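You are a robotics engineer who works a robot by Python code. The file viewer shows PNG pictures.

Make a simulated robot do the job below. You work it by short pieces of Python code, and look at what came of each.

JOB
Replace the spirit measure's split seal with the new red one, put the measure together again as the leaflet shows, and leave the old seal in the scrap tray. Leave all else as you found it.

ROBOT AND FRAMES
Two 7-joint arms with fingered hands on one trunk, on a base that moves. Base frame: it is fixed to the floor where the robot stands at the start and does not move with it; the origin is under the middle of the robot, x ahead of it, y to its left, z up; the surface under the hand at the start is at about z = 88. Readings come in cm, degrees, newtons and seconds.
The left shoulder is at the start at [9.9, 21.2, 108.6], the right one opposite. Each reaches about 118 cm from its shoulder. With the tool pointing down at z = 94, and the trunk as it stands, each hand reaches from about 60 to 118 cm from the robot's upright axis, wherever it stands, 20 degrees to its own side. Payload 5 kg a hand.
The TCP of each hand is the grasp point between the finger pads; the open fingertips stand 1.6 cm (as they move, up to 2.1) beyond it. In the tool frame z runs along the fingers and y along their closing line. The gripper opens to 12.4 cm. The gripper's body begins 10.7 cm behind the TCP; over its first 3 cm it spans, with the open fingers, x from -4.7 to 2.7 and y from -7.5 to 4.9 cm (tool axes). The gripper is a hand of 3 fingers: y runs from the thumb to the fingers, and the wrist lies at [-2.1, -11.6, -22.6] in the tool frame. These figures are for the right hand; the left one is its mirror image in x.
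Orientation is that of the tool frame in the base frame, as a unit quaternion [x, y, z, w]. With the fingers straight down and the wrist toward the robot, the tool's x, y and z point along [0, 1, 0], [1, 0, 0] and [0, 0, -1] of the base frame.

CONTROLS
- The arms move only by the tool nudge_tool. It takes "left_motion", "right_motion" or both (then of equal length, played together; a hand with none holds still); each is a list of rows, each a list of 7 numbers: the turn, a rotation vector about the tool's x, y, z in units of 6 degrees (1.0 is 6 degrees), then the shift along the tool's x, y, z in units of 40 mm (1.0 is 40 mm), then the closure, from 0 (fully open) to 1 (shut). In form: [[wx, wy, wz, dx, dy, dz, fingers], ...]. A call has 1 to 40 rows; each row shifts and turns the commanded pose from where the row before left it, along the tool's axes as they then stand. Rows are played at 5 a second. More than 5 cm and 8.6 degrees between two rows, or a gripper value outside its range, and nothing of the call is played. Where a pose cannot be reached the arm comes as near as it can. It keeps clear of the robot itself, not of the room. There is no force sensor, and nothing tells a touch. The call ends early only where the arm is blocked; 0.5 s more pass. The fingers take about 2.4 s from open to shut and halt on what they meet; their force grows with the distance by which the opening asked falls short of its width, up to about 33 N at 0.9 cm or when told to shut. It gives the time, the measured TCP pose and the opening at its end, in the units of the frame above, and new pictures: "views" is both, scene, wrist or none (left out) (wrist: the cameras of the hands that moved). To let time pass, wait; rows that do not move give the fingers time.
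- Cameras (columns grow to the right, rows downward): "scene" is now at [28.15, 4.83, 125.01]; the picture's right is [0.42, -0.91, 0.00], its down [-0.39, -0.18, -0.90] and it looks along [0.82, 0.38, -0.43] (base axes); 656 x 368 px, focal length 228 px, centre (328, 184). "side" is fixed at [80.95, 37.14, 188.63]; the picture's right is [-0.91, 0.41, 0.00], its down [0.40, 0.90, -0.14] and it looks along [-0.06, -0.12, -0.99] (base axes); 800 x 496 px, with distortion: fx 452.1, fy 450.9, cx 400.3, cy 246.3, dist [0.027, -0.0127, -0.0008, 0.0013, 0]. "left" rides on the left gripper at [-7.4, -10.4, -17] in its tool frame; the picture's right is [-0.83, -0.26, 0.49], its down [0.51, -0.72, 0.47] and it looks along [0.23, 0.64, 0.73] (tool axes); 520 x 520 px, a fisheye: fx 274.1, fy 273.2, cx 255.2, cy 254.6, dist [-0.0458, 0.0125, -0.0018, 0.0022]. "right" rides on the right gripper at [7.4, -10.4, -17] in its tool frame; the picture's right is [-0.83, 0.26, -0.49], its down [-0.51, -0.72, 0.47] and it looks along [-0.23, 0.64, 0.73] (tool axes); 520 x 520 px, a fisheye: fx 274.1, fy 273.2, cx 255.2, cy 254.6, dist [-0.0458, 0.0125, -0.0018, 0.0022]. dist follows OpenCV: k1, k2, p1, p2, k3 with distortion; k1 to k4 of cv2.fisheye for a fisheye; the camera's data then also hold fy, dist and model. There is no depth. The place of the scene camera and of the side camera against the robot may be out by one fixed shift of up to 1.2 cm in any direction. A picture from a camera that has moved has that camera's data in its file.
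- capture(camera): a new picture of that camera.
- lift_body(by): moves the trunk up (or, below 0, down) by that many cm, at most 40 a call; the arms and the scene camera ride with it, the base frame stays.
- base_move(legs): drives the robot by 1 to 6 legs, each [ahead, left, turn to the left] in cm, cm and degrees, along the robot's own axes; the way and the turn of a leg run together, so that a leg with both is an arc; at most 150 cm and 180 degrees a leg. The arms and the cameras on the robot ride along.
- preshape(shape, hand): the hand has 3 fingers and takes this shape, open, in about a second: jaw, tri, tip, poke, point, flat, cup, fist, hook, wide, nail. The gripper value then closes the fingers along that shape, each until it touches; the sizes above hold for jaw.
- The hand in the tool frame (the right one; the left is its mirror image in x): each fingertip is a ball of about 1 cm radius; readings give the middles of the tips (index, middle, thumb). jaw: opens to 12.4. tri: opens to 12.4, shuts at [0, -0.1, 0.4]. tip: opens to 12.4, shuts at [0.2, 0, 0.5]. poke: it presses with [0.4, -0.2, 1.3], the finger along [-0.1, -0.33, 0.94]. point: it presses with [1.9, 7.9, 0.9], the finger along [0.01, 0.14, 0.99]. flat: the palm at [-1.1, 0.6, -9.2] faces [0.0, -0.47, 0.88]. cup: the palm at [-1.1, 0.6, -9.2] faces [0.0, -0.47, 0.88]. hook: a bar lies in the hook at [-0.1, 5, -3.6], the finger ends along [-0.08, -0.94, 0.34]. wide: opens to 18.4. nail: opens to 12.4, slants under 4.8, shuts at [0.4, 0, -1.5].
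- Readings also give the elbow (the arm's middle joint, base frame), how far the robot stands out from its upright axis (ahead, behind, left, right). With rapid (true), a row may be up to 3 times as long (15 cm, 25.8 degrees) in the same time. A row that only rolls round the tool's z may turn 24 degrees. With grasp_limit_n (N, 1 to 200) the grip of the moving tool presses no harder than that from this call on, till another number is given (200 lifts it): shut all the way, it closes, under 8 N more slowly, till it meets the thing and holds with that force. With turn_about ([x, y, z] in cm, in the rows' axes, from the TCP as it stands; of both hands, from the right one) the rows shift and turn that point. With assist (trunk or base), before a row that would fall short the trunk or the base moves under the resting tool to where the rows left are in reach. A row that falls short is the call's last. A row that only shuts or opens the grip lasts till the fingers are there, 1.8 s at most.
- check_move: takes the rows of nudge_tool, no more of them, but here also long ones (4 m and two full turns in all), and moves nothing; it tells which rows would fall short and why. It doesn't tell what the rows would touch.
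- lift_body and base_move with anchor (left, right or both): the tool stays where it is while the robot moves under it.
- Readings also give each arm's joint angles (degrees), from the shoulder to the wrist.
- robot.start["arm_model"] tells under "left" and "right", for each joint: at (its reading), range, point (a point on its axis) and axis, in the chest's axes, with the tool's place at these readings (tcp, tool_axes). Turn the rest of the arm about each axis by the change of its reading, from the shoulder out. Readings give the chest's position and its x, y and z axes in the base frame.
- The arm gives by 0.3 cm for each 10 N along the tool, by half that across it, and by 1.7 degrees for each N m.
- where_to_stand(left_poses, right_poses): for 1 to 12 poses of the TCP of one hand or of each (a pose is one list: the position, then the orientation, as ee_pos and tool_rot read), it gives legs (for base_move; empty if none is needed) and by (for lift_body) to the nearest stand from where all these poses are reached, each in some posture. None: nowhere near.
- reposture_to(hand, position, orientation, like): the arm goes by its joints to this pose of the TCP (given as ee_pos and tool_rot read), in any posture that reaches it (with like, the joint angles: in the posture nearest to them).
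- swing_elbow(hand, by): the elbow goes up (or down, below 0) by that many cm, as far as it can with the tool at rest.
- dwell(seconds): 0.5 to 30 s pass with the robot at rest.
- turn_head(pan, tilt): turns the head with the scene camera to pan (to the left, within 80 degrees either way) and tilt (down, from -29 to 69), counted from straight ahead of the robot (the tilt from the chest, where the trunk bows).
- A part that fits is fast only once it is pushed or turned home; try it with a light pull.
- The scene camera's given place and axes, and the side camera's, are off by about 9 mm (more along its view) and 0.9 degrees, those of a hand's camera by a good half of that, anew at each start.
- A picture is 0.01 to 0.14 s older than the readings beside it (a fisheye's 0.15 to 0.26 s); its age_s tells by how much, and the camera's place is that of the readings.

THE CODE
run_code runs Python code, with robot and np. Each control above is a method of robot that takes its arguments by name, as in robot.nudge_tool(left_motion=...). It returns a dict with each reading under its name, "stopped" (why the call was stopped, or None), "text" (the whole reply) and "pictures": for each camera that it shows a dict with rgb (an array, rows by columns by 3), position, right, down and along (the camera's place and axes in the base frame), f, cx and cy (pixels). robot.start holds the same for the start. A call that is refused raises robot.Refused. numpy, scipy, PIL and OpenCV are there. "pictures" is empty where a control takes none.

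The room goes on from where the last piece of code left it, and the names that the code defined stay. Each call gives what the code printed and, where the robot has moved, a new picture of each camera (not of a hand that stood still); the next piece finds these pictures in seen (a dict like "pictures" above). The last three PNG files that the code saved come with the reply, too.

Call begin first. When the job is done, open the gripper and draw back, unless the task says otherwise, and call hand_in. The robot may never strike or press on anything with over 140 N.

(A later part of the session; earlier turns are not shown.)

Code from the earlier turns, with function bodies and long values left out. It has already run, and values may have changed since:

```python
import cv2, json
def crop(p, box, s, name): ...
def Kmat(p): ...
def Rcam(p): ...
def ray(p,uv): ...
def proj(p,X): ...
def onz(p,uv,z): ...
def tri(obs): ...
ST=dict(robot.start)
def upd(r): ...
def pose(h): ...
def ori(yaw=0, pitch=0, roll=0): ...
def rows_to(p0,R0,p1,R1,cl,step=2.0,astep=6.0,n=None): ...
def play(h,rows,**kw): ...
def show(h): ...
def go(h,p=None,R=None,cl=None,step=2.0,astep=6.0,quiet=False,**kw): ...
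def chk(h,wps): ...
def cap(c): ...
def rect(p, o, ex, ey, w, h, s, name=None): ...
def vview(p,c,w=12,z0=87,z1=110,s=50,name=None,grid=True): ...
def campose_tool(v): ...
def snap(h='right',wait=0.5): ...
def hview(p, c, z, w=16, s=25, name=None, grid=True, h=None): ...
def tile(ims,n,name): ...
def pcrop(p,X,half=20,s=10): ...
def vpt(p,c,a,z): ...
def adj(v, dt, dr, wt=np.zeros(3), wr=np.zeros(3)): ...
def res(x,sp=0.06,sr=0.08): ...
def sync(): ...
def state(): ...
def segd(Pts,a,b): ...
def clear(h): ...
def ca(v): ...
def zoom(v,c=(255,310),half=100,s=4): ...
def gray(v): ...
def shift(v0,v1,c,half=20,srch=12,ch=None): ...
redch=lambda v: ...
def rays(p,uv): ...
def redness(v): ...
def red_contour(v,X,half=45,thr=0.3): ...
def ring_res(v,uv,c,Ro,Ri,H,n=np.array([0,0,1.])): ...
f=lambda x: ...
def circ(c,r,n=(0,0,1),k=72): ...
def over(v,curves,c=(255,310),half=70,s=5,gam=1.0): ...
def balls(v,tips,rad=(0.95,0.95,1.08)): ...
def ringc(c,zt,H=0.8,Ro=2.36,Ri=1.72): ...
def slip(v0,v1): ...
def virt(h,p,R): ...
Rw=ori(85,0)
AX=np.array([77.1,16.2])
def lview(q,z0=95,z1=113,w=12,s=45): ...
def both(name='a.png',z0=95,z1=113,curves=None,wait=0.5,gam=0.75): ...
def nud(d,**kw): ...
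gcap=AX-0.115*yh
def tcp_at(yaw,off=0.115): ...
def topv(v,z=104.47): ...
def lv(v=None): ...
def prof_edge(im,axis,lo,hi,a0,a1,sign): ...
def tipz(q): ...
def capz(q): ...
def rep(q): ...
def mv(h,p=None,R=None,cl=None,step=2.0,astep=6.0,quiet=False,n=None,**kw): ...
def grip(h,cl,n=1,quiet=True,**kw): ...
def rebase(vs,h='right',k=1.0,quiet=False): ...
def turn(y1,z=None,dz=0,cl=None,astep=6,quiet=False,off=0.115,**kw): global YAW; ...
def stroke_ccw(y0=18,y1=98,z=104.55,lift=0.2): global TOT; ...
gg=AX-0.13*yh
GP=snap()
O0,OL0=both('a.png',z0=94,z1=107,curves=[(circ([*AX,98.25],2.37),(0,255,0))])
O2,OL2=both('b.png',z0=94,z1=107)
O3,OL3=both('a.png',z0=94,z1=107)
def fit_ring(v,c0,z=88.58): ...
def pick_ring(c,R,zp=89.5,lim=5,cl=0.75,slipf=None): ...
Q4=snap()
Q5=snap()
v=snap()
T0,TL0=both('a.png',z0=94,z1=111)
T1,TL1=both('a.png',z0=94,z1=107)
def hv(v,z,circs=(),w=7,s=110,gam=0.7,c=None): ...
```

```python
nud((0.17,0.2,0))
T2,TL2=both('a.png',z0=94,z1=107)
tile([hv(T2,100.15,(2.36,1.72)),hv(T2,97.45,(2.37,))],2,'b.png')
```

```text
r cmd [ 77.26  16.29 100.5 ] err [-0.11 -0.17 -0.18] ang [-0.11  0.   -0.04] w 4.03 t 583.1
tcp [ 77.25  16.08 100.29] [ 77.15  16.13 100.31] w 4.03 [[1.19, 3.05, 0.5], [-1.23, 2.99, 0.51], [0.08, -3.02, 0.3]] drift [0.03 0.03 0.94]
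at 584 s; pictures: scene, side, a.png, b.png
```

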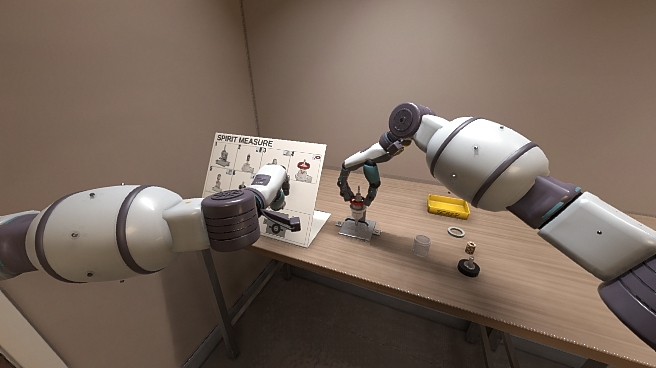

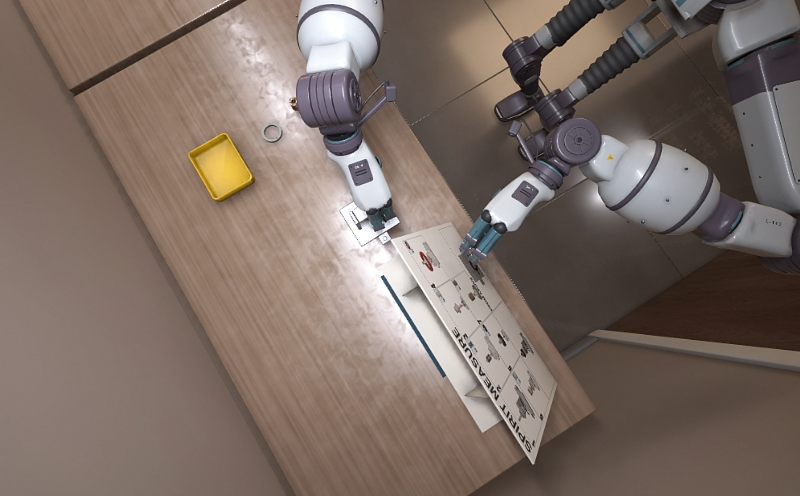

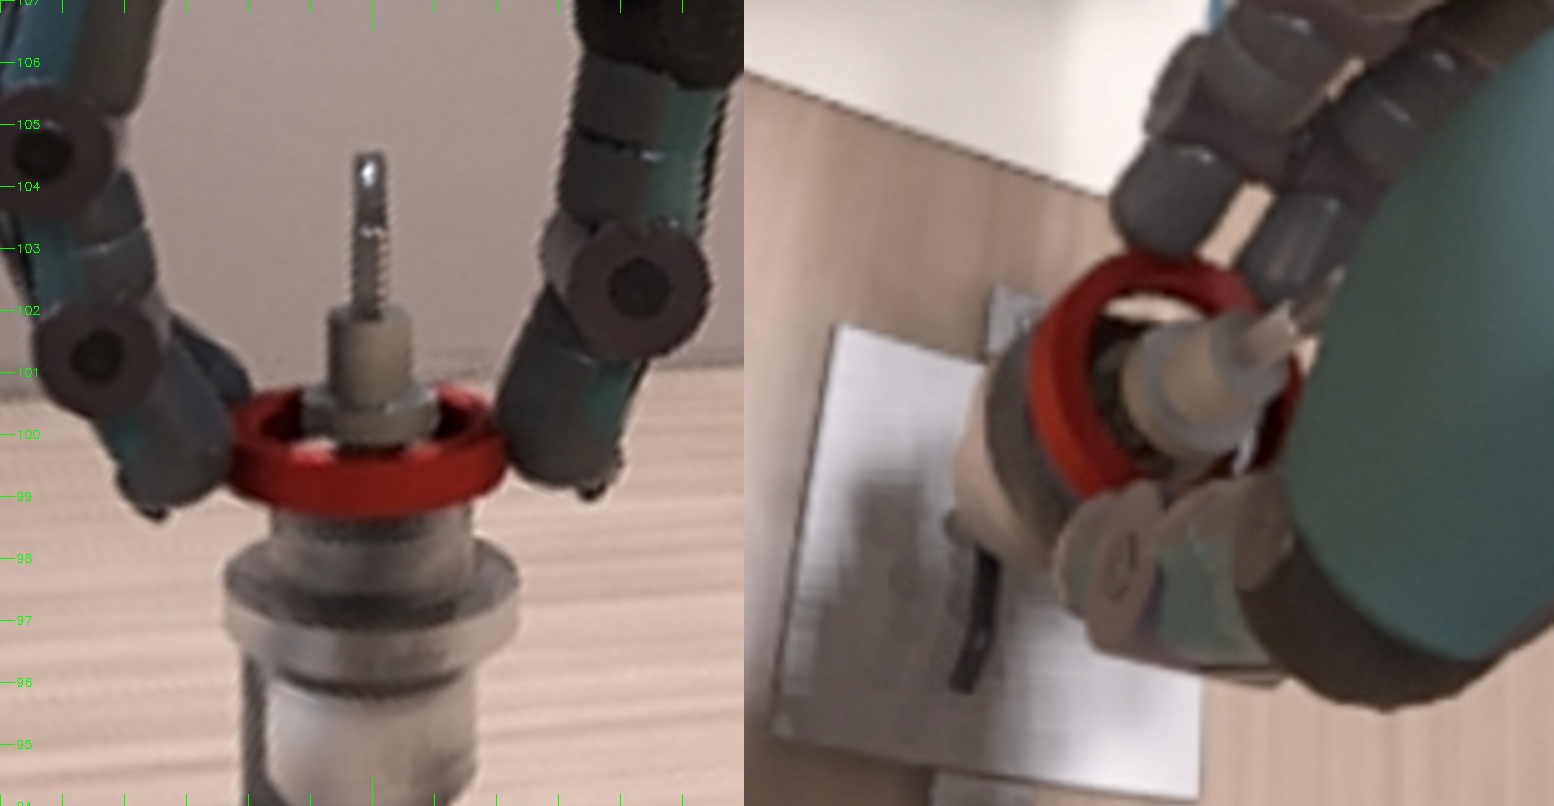

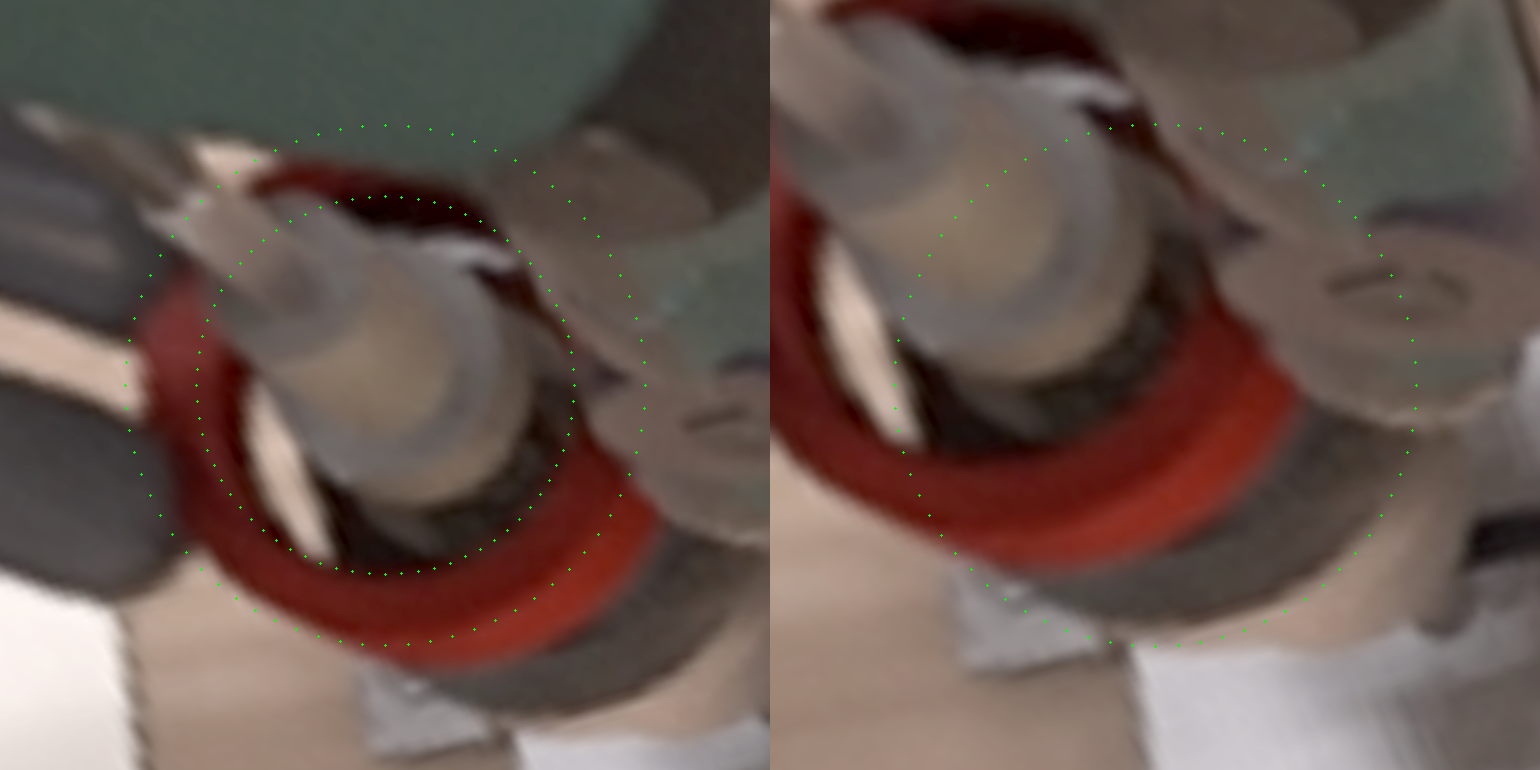

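```python
def hv2(v,z,circs):
    im=hv(v,z,circs,w=7,s=76); return im
tile([hv2(O2,98.85,(2.36,1.72)),hv2(O3,99.95,(2.36,1.72)),hv2(T2,100.3,(2.36,1.72)),hv2(O2,97.5,(2.36,)),hv2(O3,97.5,(2.36,)),hv2(T2,97.5,(2.36,))],3,'a.png')
```

```text
at 584 s; pictures: a.png
```

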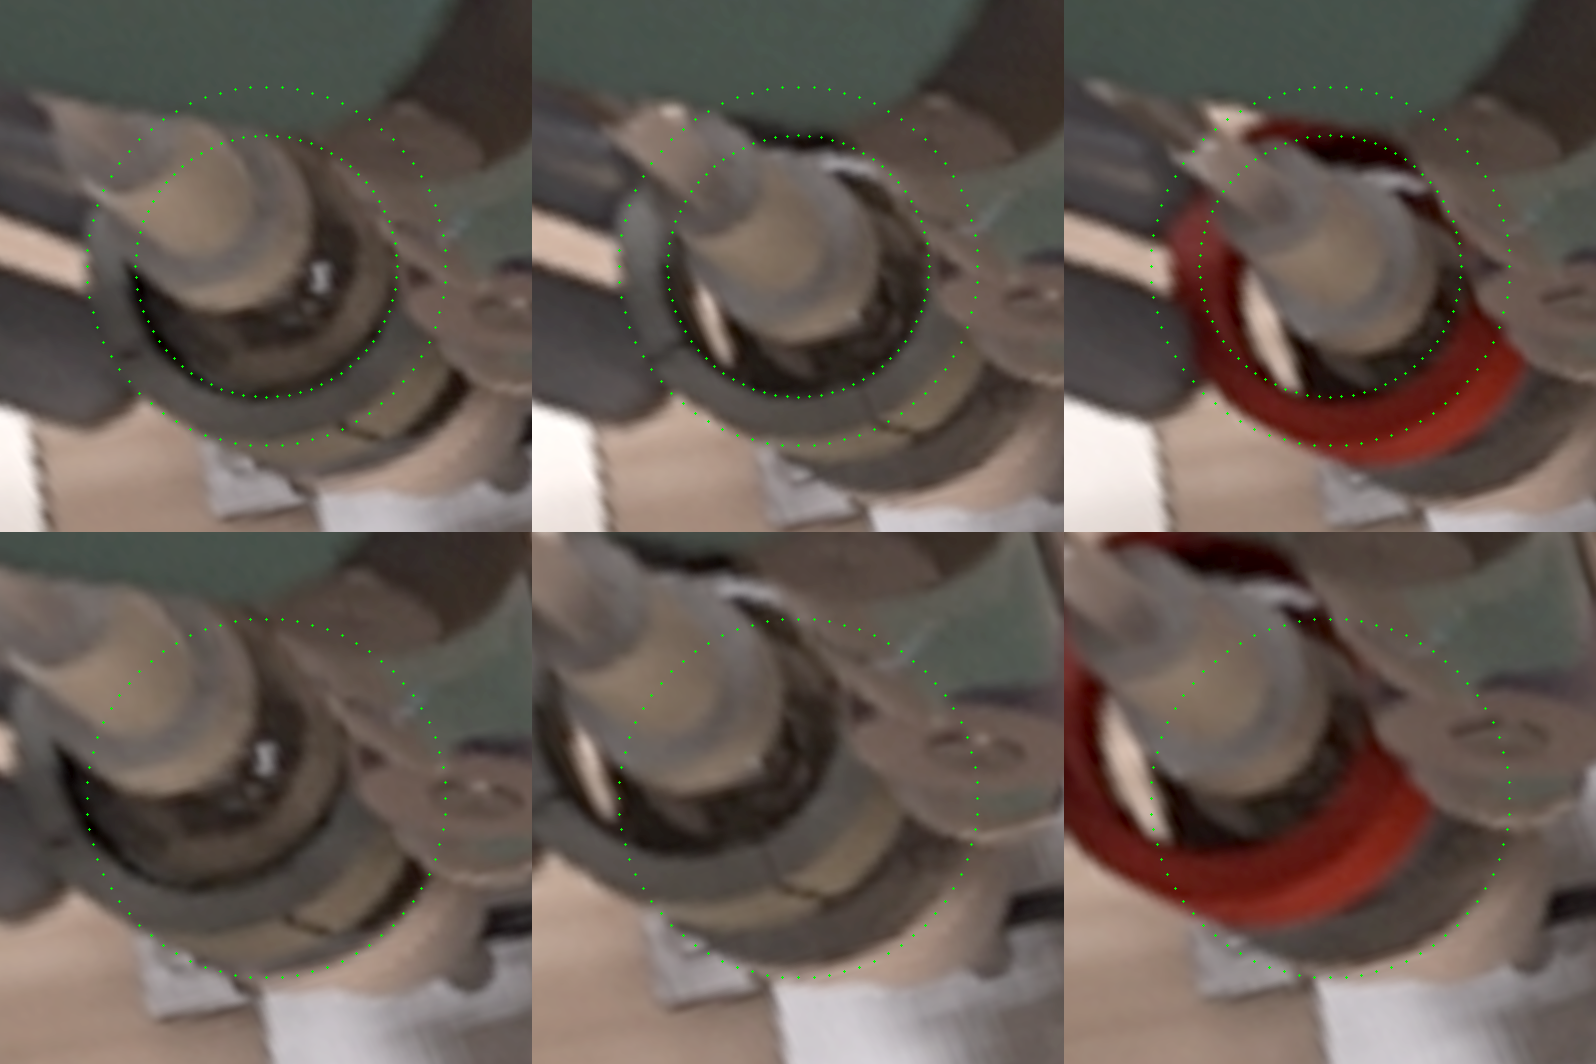

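```python
nud((0.1,0,0),quiet=True)
nud((0,0,-0.7),step=0.14)
T3,TL3=both('a.png',z0=94,z1=107); print(slip(T2,T3))
```

```text
r cmd [77.36 16.29 99.8 ] err [-0.01 -0.11  0.27] ang [-0.12 -0.11 -0.16] w 3.97 t 585.4
tcp [ 77.31  16.18 100.12] [ 77.35  16.18 100.08] w 3.97 [[1.19, 3.05, 0.5], [-1.23, 2.99, 0.51], [0.01, -3.01, 0.35]] drift [0.03 0.05 0.94]
[ 0.88 -1.05  0.99]
at 586 s; pictures: scene, right, side, a.png
```

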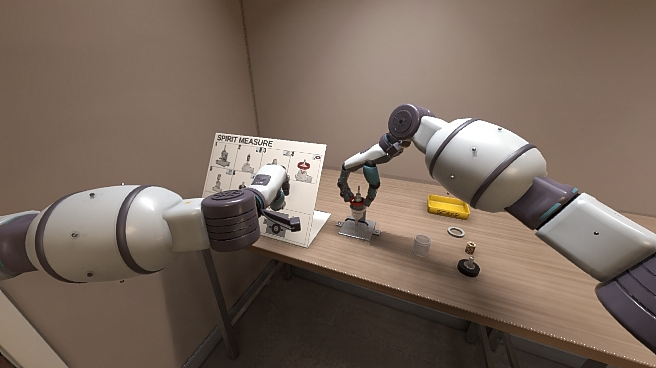

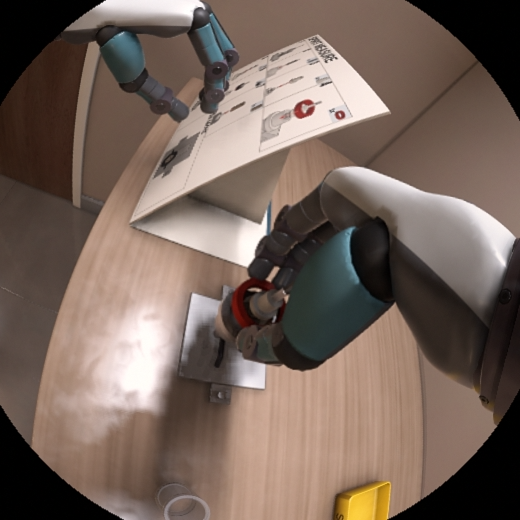

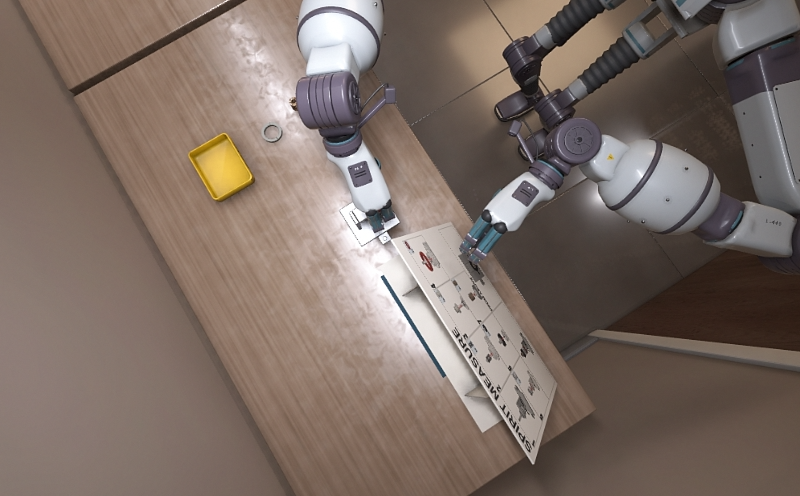

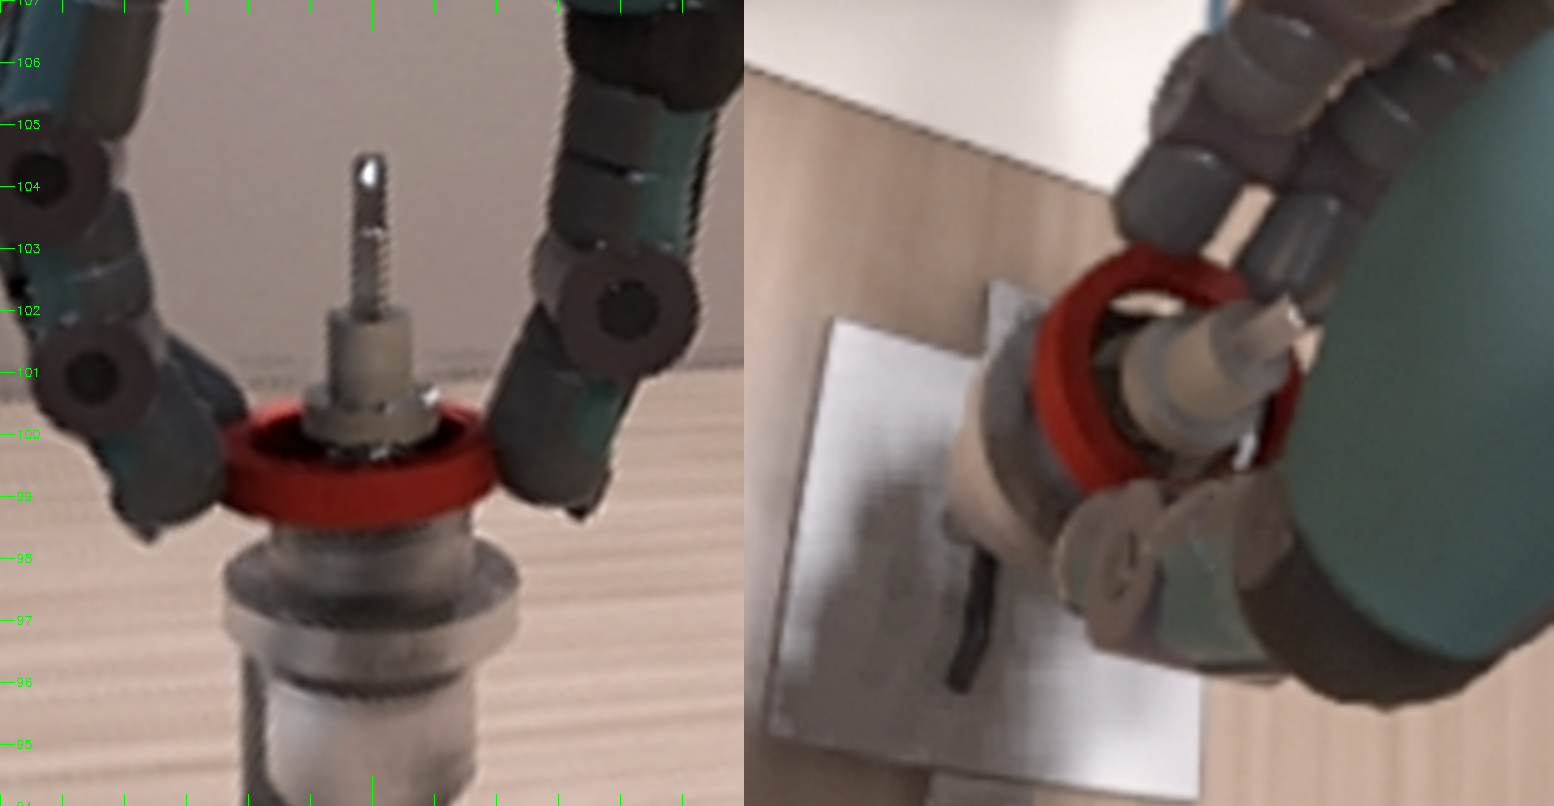

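```python
nud((0,0,0.3),quiet=True); nud((-0.12,-0.14,0),step=0.07)
T4,TL4=both('a.png',z0=94,z1=107); print(slip(T2,T4))
nud((0,0,-0.35),step=0.1)
T5,TL5=both('b.png',z0=94,z1=107); print(slip(T2,T5))
```

```text
r cmd [ 77.24  16.15 100.1 ] err [-0.08 -0.06  0.18] ang [-0.11  0.   -0.16] w 3.97 t 587.2
tcp [ 77.13  16.09 100.2 ] [ 77.17  16.09 100.26] w 3.97 [[1.19, 3.05, 0.5], [-1.23, 2.99, 0.51], [0.01, -3.01, 0.35]] drift [0.1  0.05 0.94]
[ 0.18 -0.18  0.99]
r cmd [77.24 16.15 99.75] err [ 0.01 -0.17  0.03] ang [-0.11  0.   -0.16] w 3.94 t 588.9
tcp [77.26 16.09 99.77] [77.25 15.98 99.8 ] w 3.94 [[1.19, 3.05, 0.5], [-1.23, 2.99, 0.51], [-0.13, -2.94, 0.22]] drift [0.03 0.08 0.94]
[ 0.25 -0.18  0.96]
at 589 s; pictures: scene, side, a.png, b.png
```

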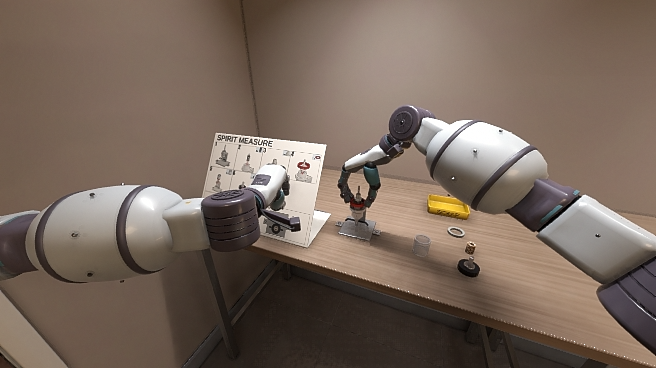

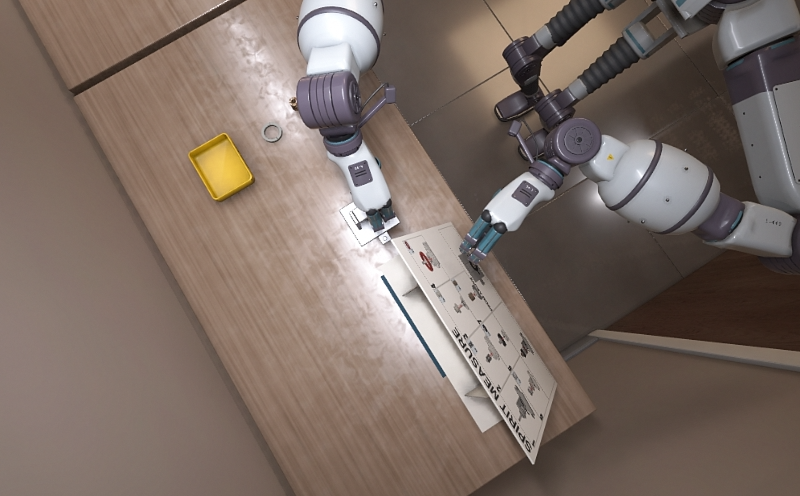

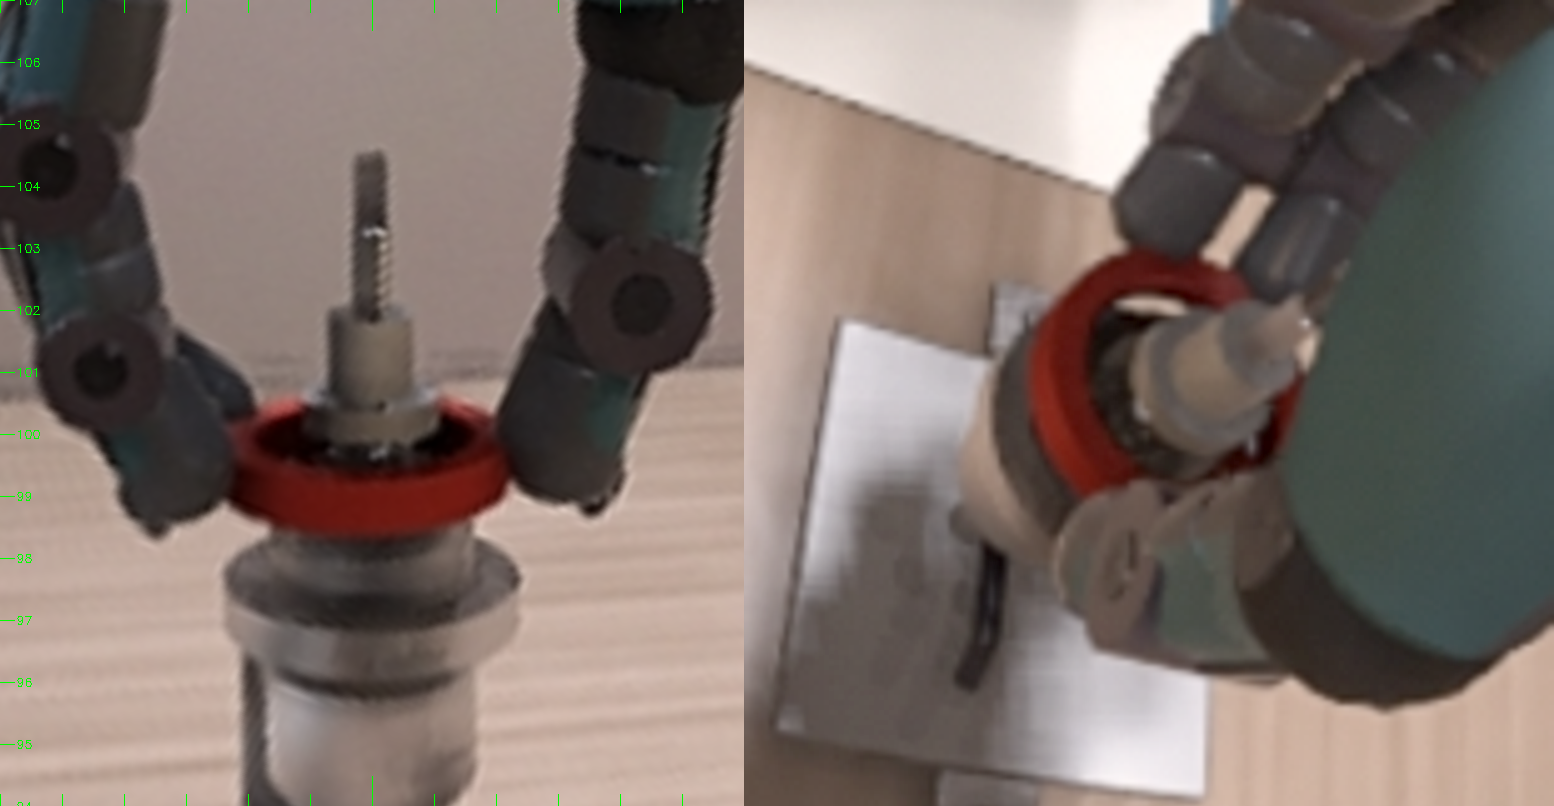

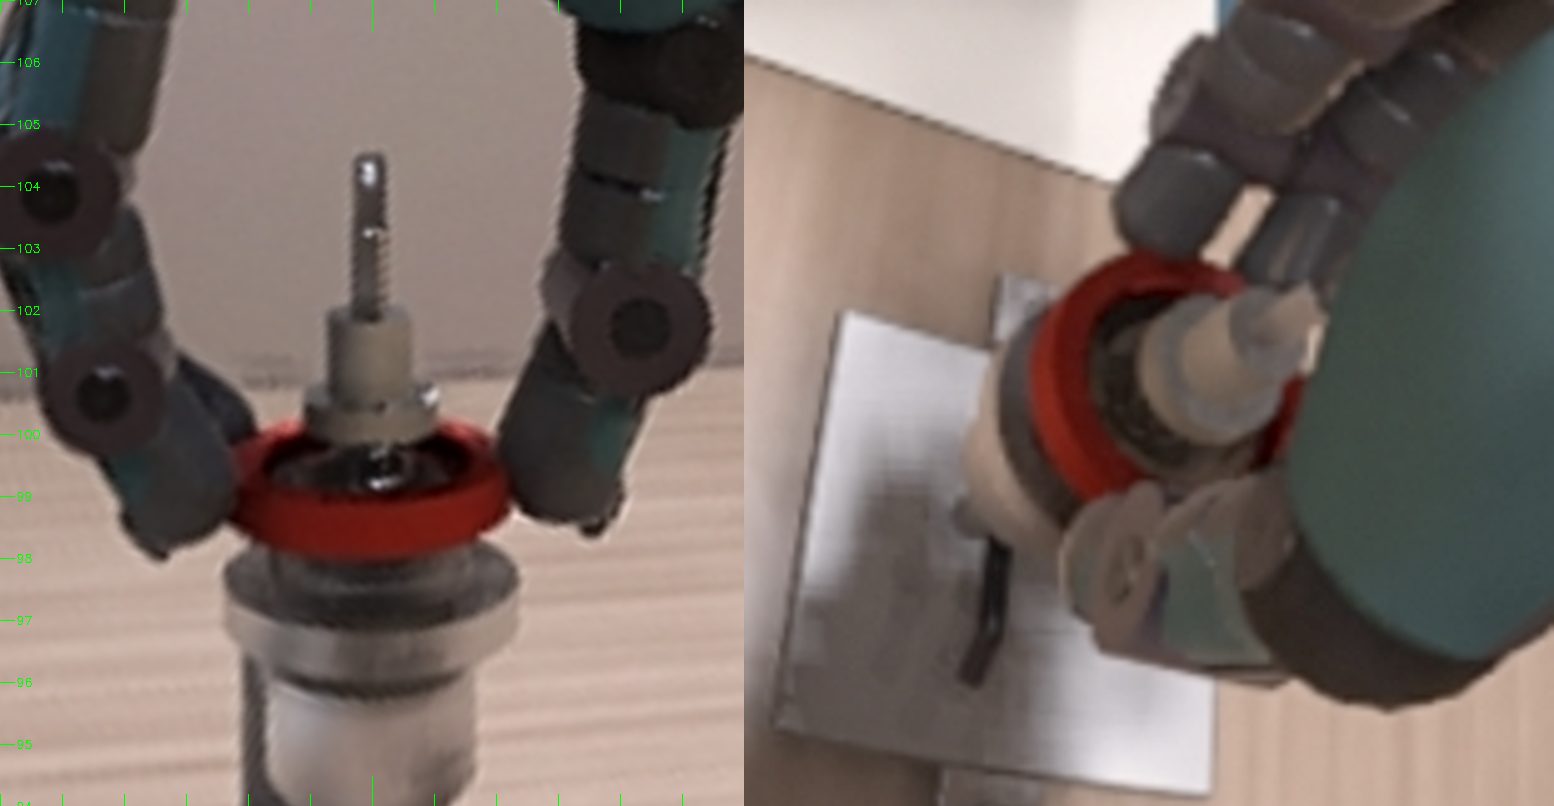

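```python
nud((0,0,-1.2),step=0.15)
T6,TL6=both('a.png',z0=94,z1=107); print(slip(T2,T6))
nud((0,0,-0.2),step=0.1)
T7,TL7=both('b.png',z0=94,z1=107); print(slip(T2,T7))
```

```text
r cmd [77.24 16.15 98.55] err [-0.03 -0.22  0.09] ang [ 0.    0.   -0.16] w 3.94 t 591.3
tcp [77.19 16.1  98.81] [77.21 15.93 98.64] w 3.94 [[1.19, 3.05, 0.5], [-1.23, 2.99, 0.51], [0.06, -3.06, 0.33]] drift [0.04 0.06 0.94]
[ 0.08 -0.21  0.81]
r cmd [77.24 16.15 98.35] err [-0.04 -0.23  0.26] ang [ 0.11 -0.   -0.16] w 3.96 t 592.2
tcp [77.05 16.04 98.64] [77.2  15.93 98.6 ] w 3.96 [[1.19, 3.05, 0.5], [-1.23, 2.99, 0.51], [0.06, -3.06, 0.33]] drift [0.04 0.08 0.94]
[ 0.37 -0.36  0.8 ]
at 593 s; pictures: scene, right, side, a.png, b.png
```

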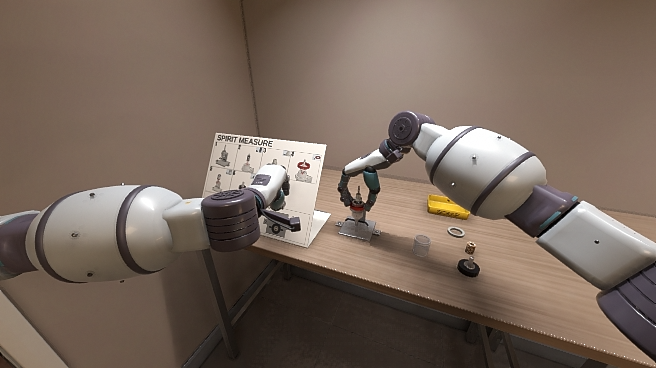

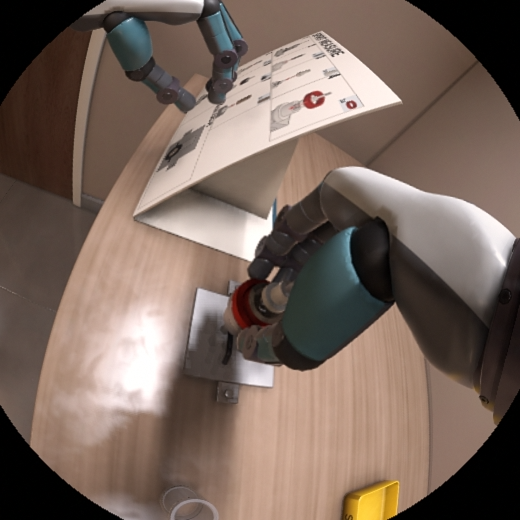

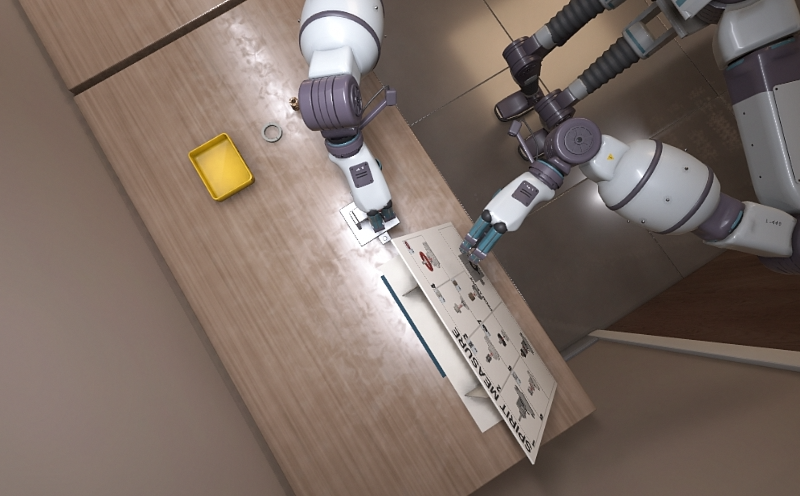

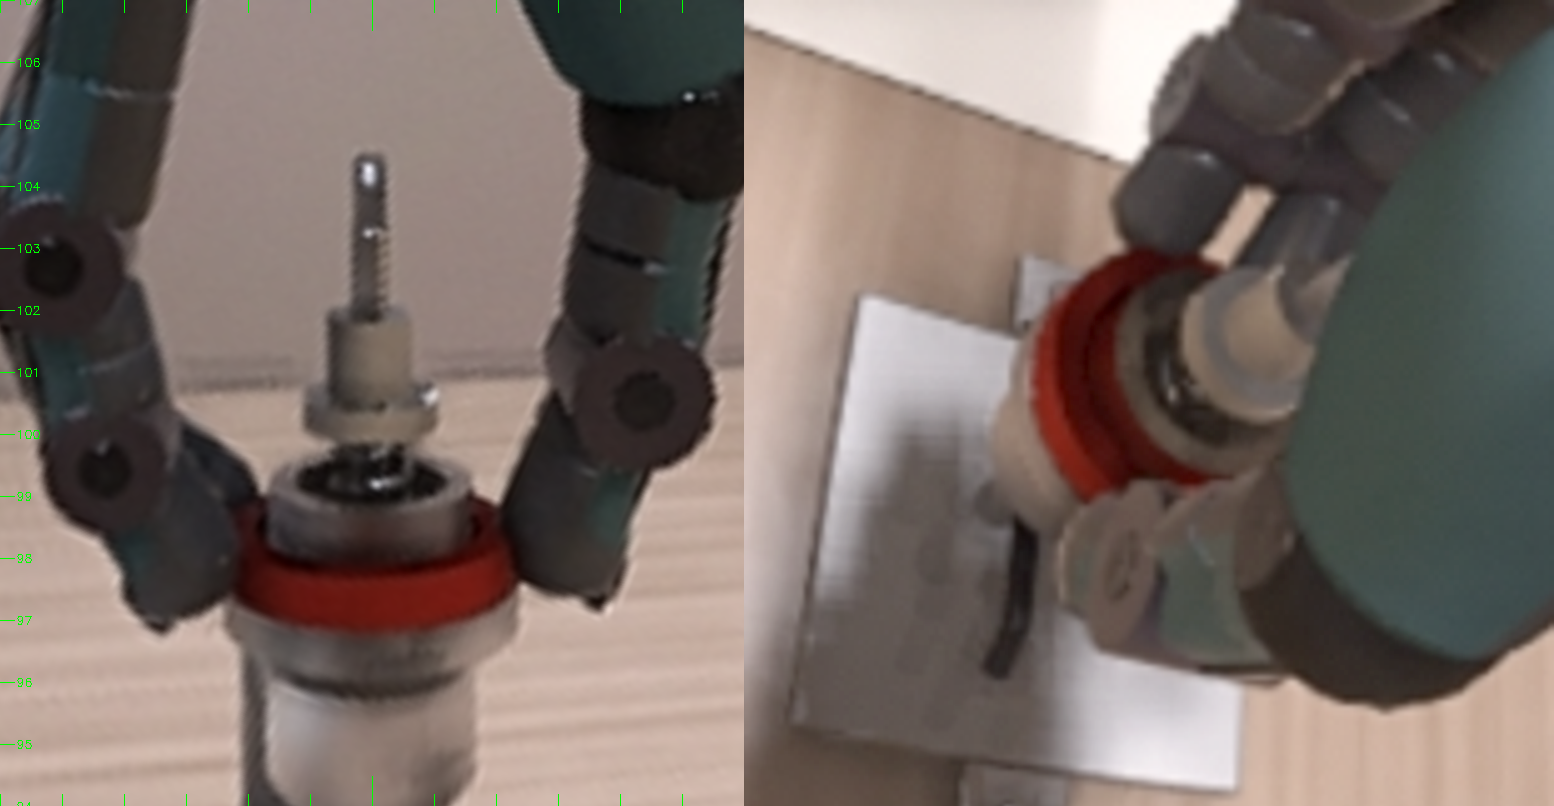

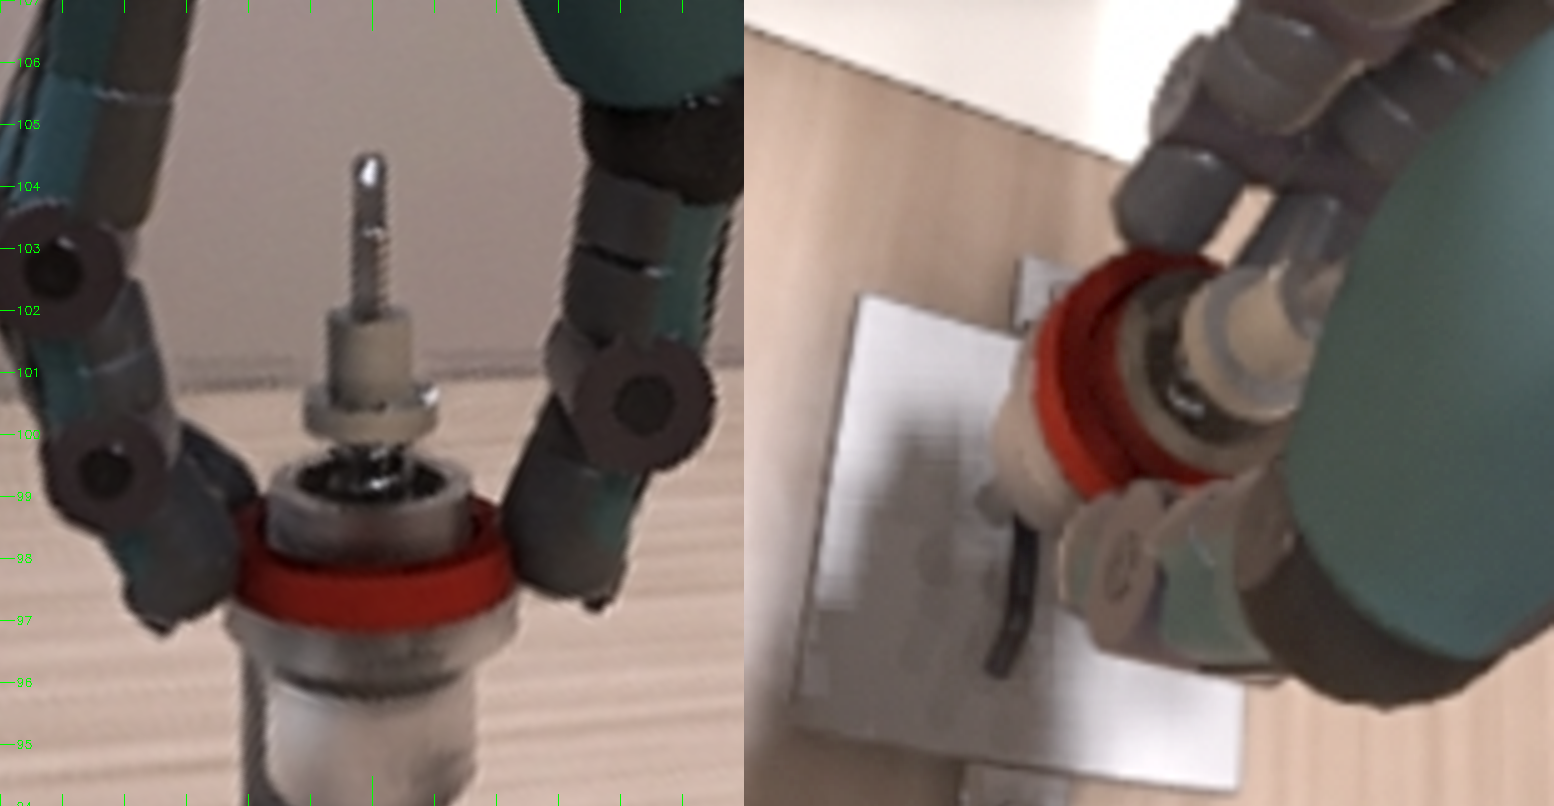

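```python
nud((0,0,0.2),quiet=True); grip('right',0.62,2); grip('right',0.47,1)
nud((0,0,10),step=1.2,quiet=True); v=snap(); rebase([v],k=0.6); q=lv()
tile([vview(lv(OL0),AX,w=7,z0=95,z1=105,s=80),vview(q,AX,w=7,z0=95,z1=105,s=80)],2,'a.png')
mv('right',(78.1,-3.05,108),Rw,cl=0.5); mv('right',(78.1,-3.05,96),Rw); v=snap(); rebase([v],k=0.7)
mv('right',(78.1,-3.05,91.5),Rw,step=1); v=snap(); rebase([v],k=0.5); print(campose_tool(v)[0],v['tp'])
tile([hv(GP,92.8,(2.08,),c=(78.1,-2.95)),hv(v,92.8,(2.08,),c=(78.1,-2.95))],2,'b.png'); print(shift(GP,v,(250,300),22))
```

```text
rebase [-0.09 -0.12 -0.02] [-0.04 -0.03 -0.05]
r cmd [ 78.1   -3.05 108.  ] err [ 0.13  0.03 -0.08] ang [ 0.11 -0.   -0.16] w 6.21 t 600.5
r cmd [78.1  -3.05 96.  ] err [0.04 0.09 0.16] ang [-0.11  0.   -0.16] w 6.21 t 602.2
rebase [0.04 0.04 0.07] [-0.06 -0.07 -0.05]
r cmd [78.1  -3.05 91.5 ] err [-0.16 -0.04  0.16] ang [-0.11  0.   -0.04] w 6.21 t 604.1
rebase [-0.06 -0.01  0.05] [-0.04 -0.01 -0.07]
[78.03 -3.05 91.6 ] [77.94 -3.11 91.62]
[-0.08  1.1   0.99]
at 605 s; pictures: scene, right, side, a.png, b.png
```

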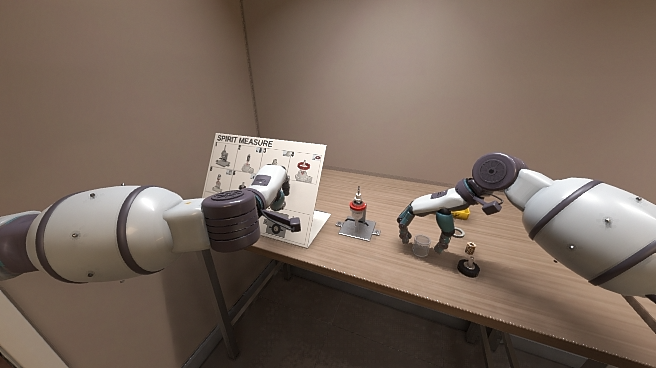

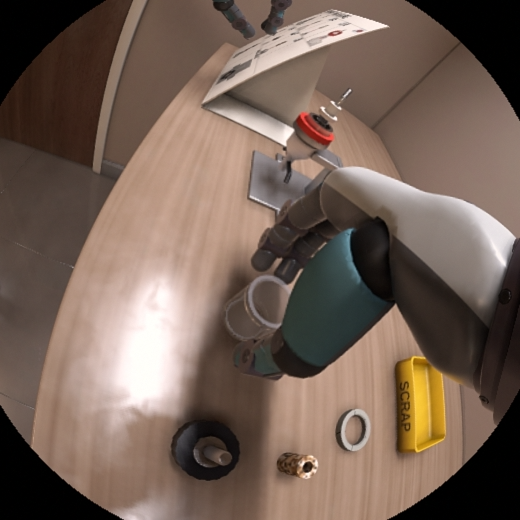

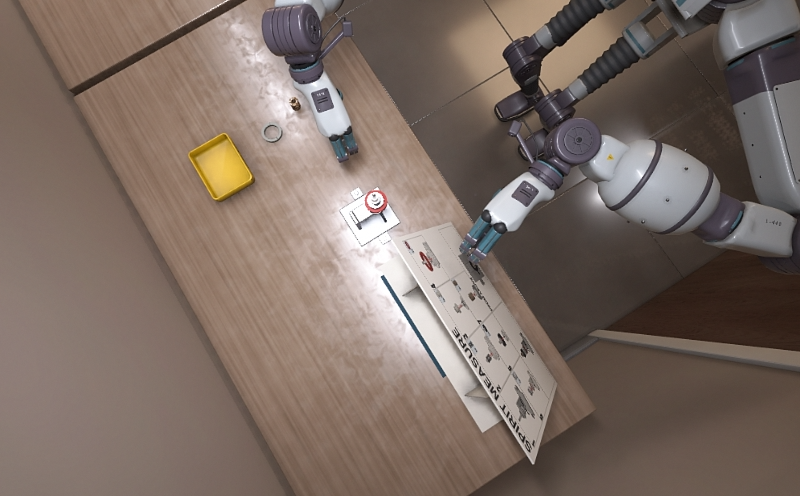

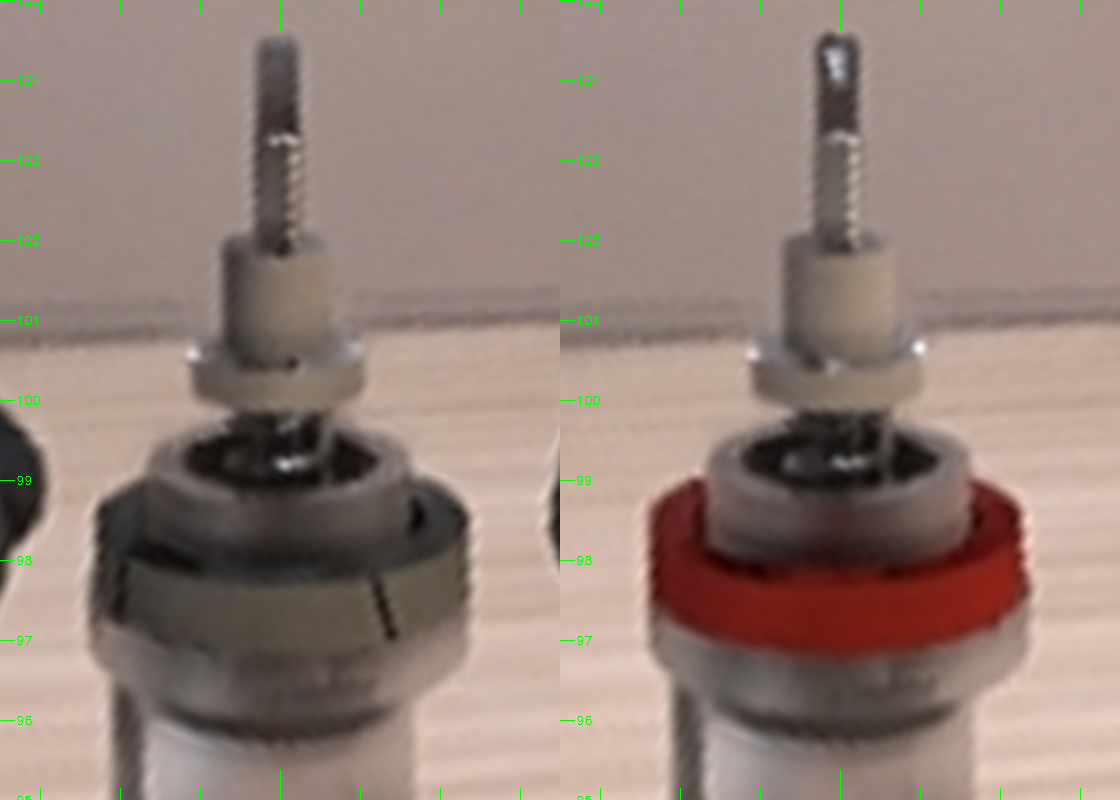

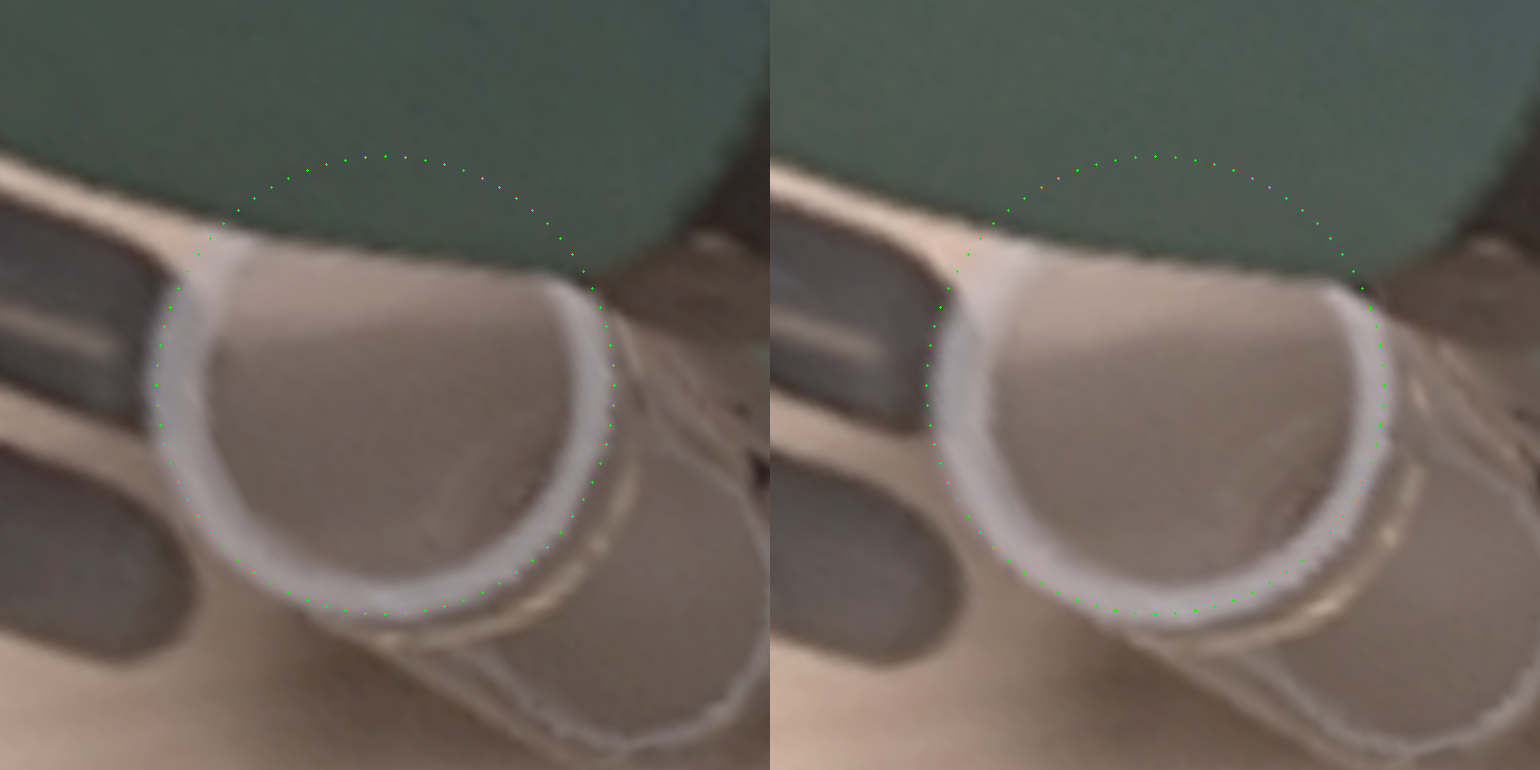

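```python
grip('right',1.0,1,grasp_limit_n=8); grip('right',1.0,2,quiet=False); U0=snap()
nud((0,0,2),step=0.5,quiet=True); U1=snap(wait=0); print(shift(U0,U1,(256,285),10,5),ST['right_gripper_width'])
mv('right',(78,-2,109.7),Rw); mv('right',(*gg,109.7),Rw); v=snap(); rebase([v],k=0.7); mv('right',(*gg,109.7),Rw,quiet=True)
U2,UL2=both('a.png',z0=95,z1=112)
```

```text
cl 1.0 w 3.17 [[1.19, 2.35, 0.53], [-1.15, 2.5, 0.56], [0.03, -3.04, 0.39]]
[0.27 0.22 0.91] 3.26
r cmd [ 78.   -2.  109.7] err [-0.07 -0.05 -0.33] ang [-0.11  0.   -0.16] w 3.26 t 610.8
r cmd [ 77.09  16.07 109.7 ] err [ 0.09 -0.   -0.16] ang [-0.11  0.   -0.16] w 3.27 t 613.3
rebase [ 0.05 -0.05 -0.08] [-0.05 -0.02 -0.1 ]
tcp [ 77.08  16.24 109.7 ] [ 77.2   16.12 109.71] w 3.27 [[1.13, 2.33, 0.49], [-1.32, 2.41, 0.48], [-0.01, -2.99, 0.31]] drift [0.07 0.06 0.95]
at 615 s; pictures: scene, right, side, a.png
```

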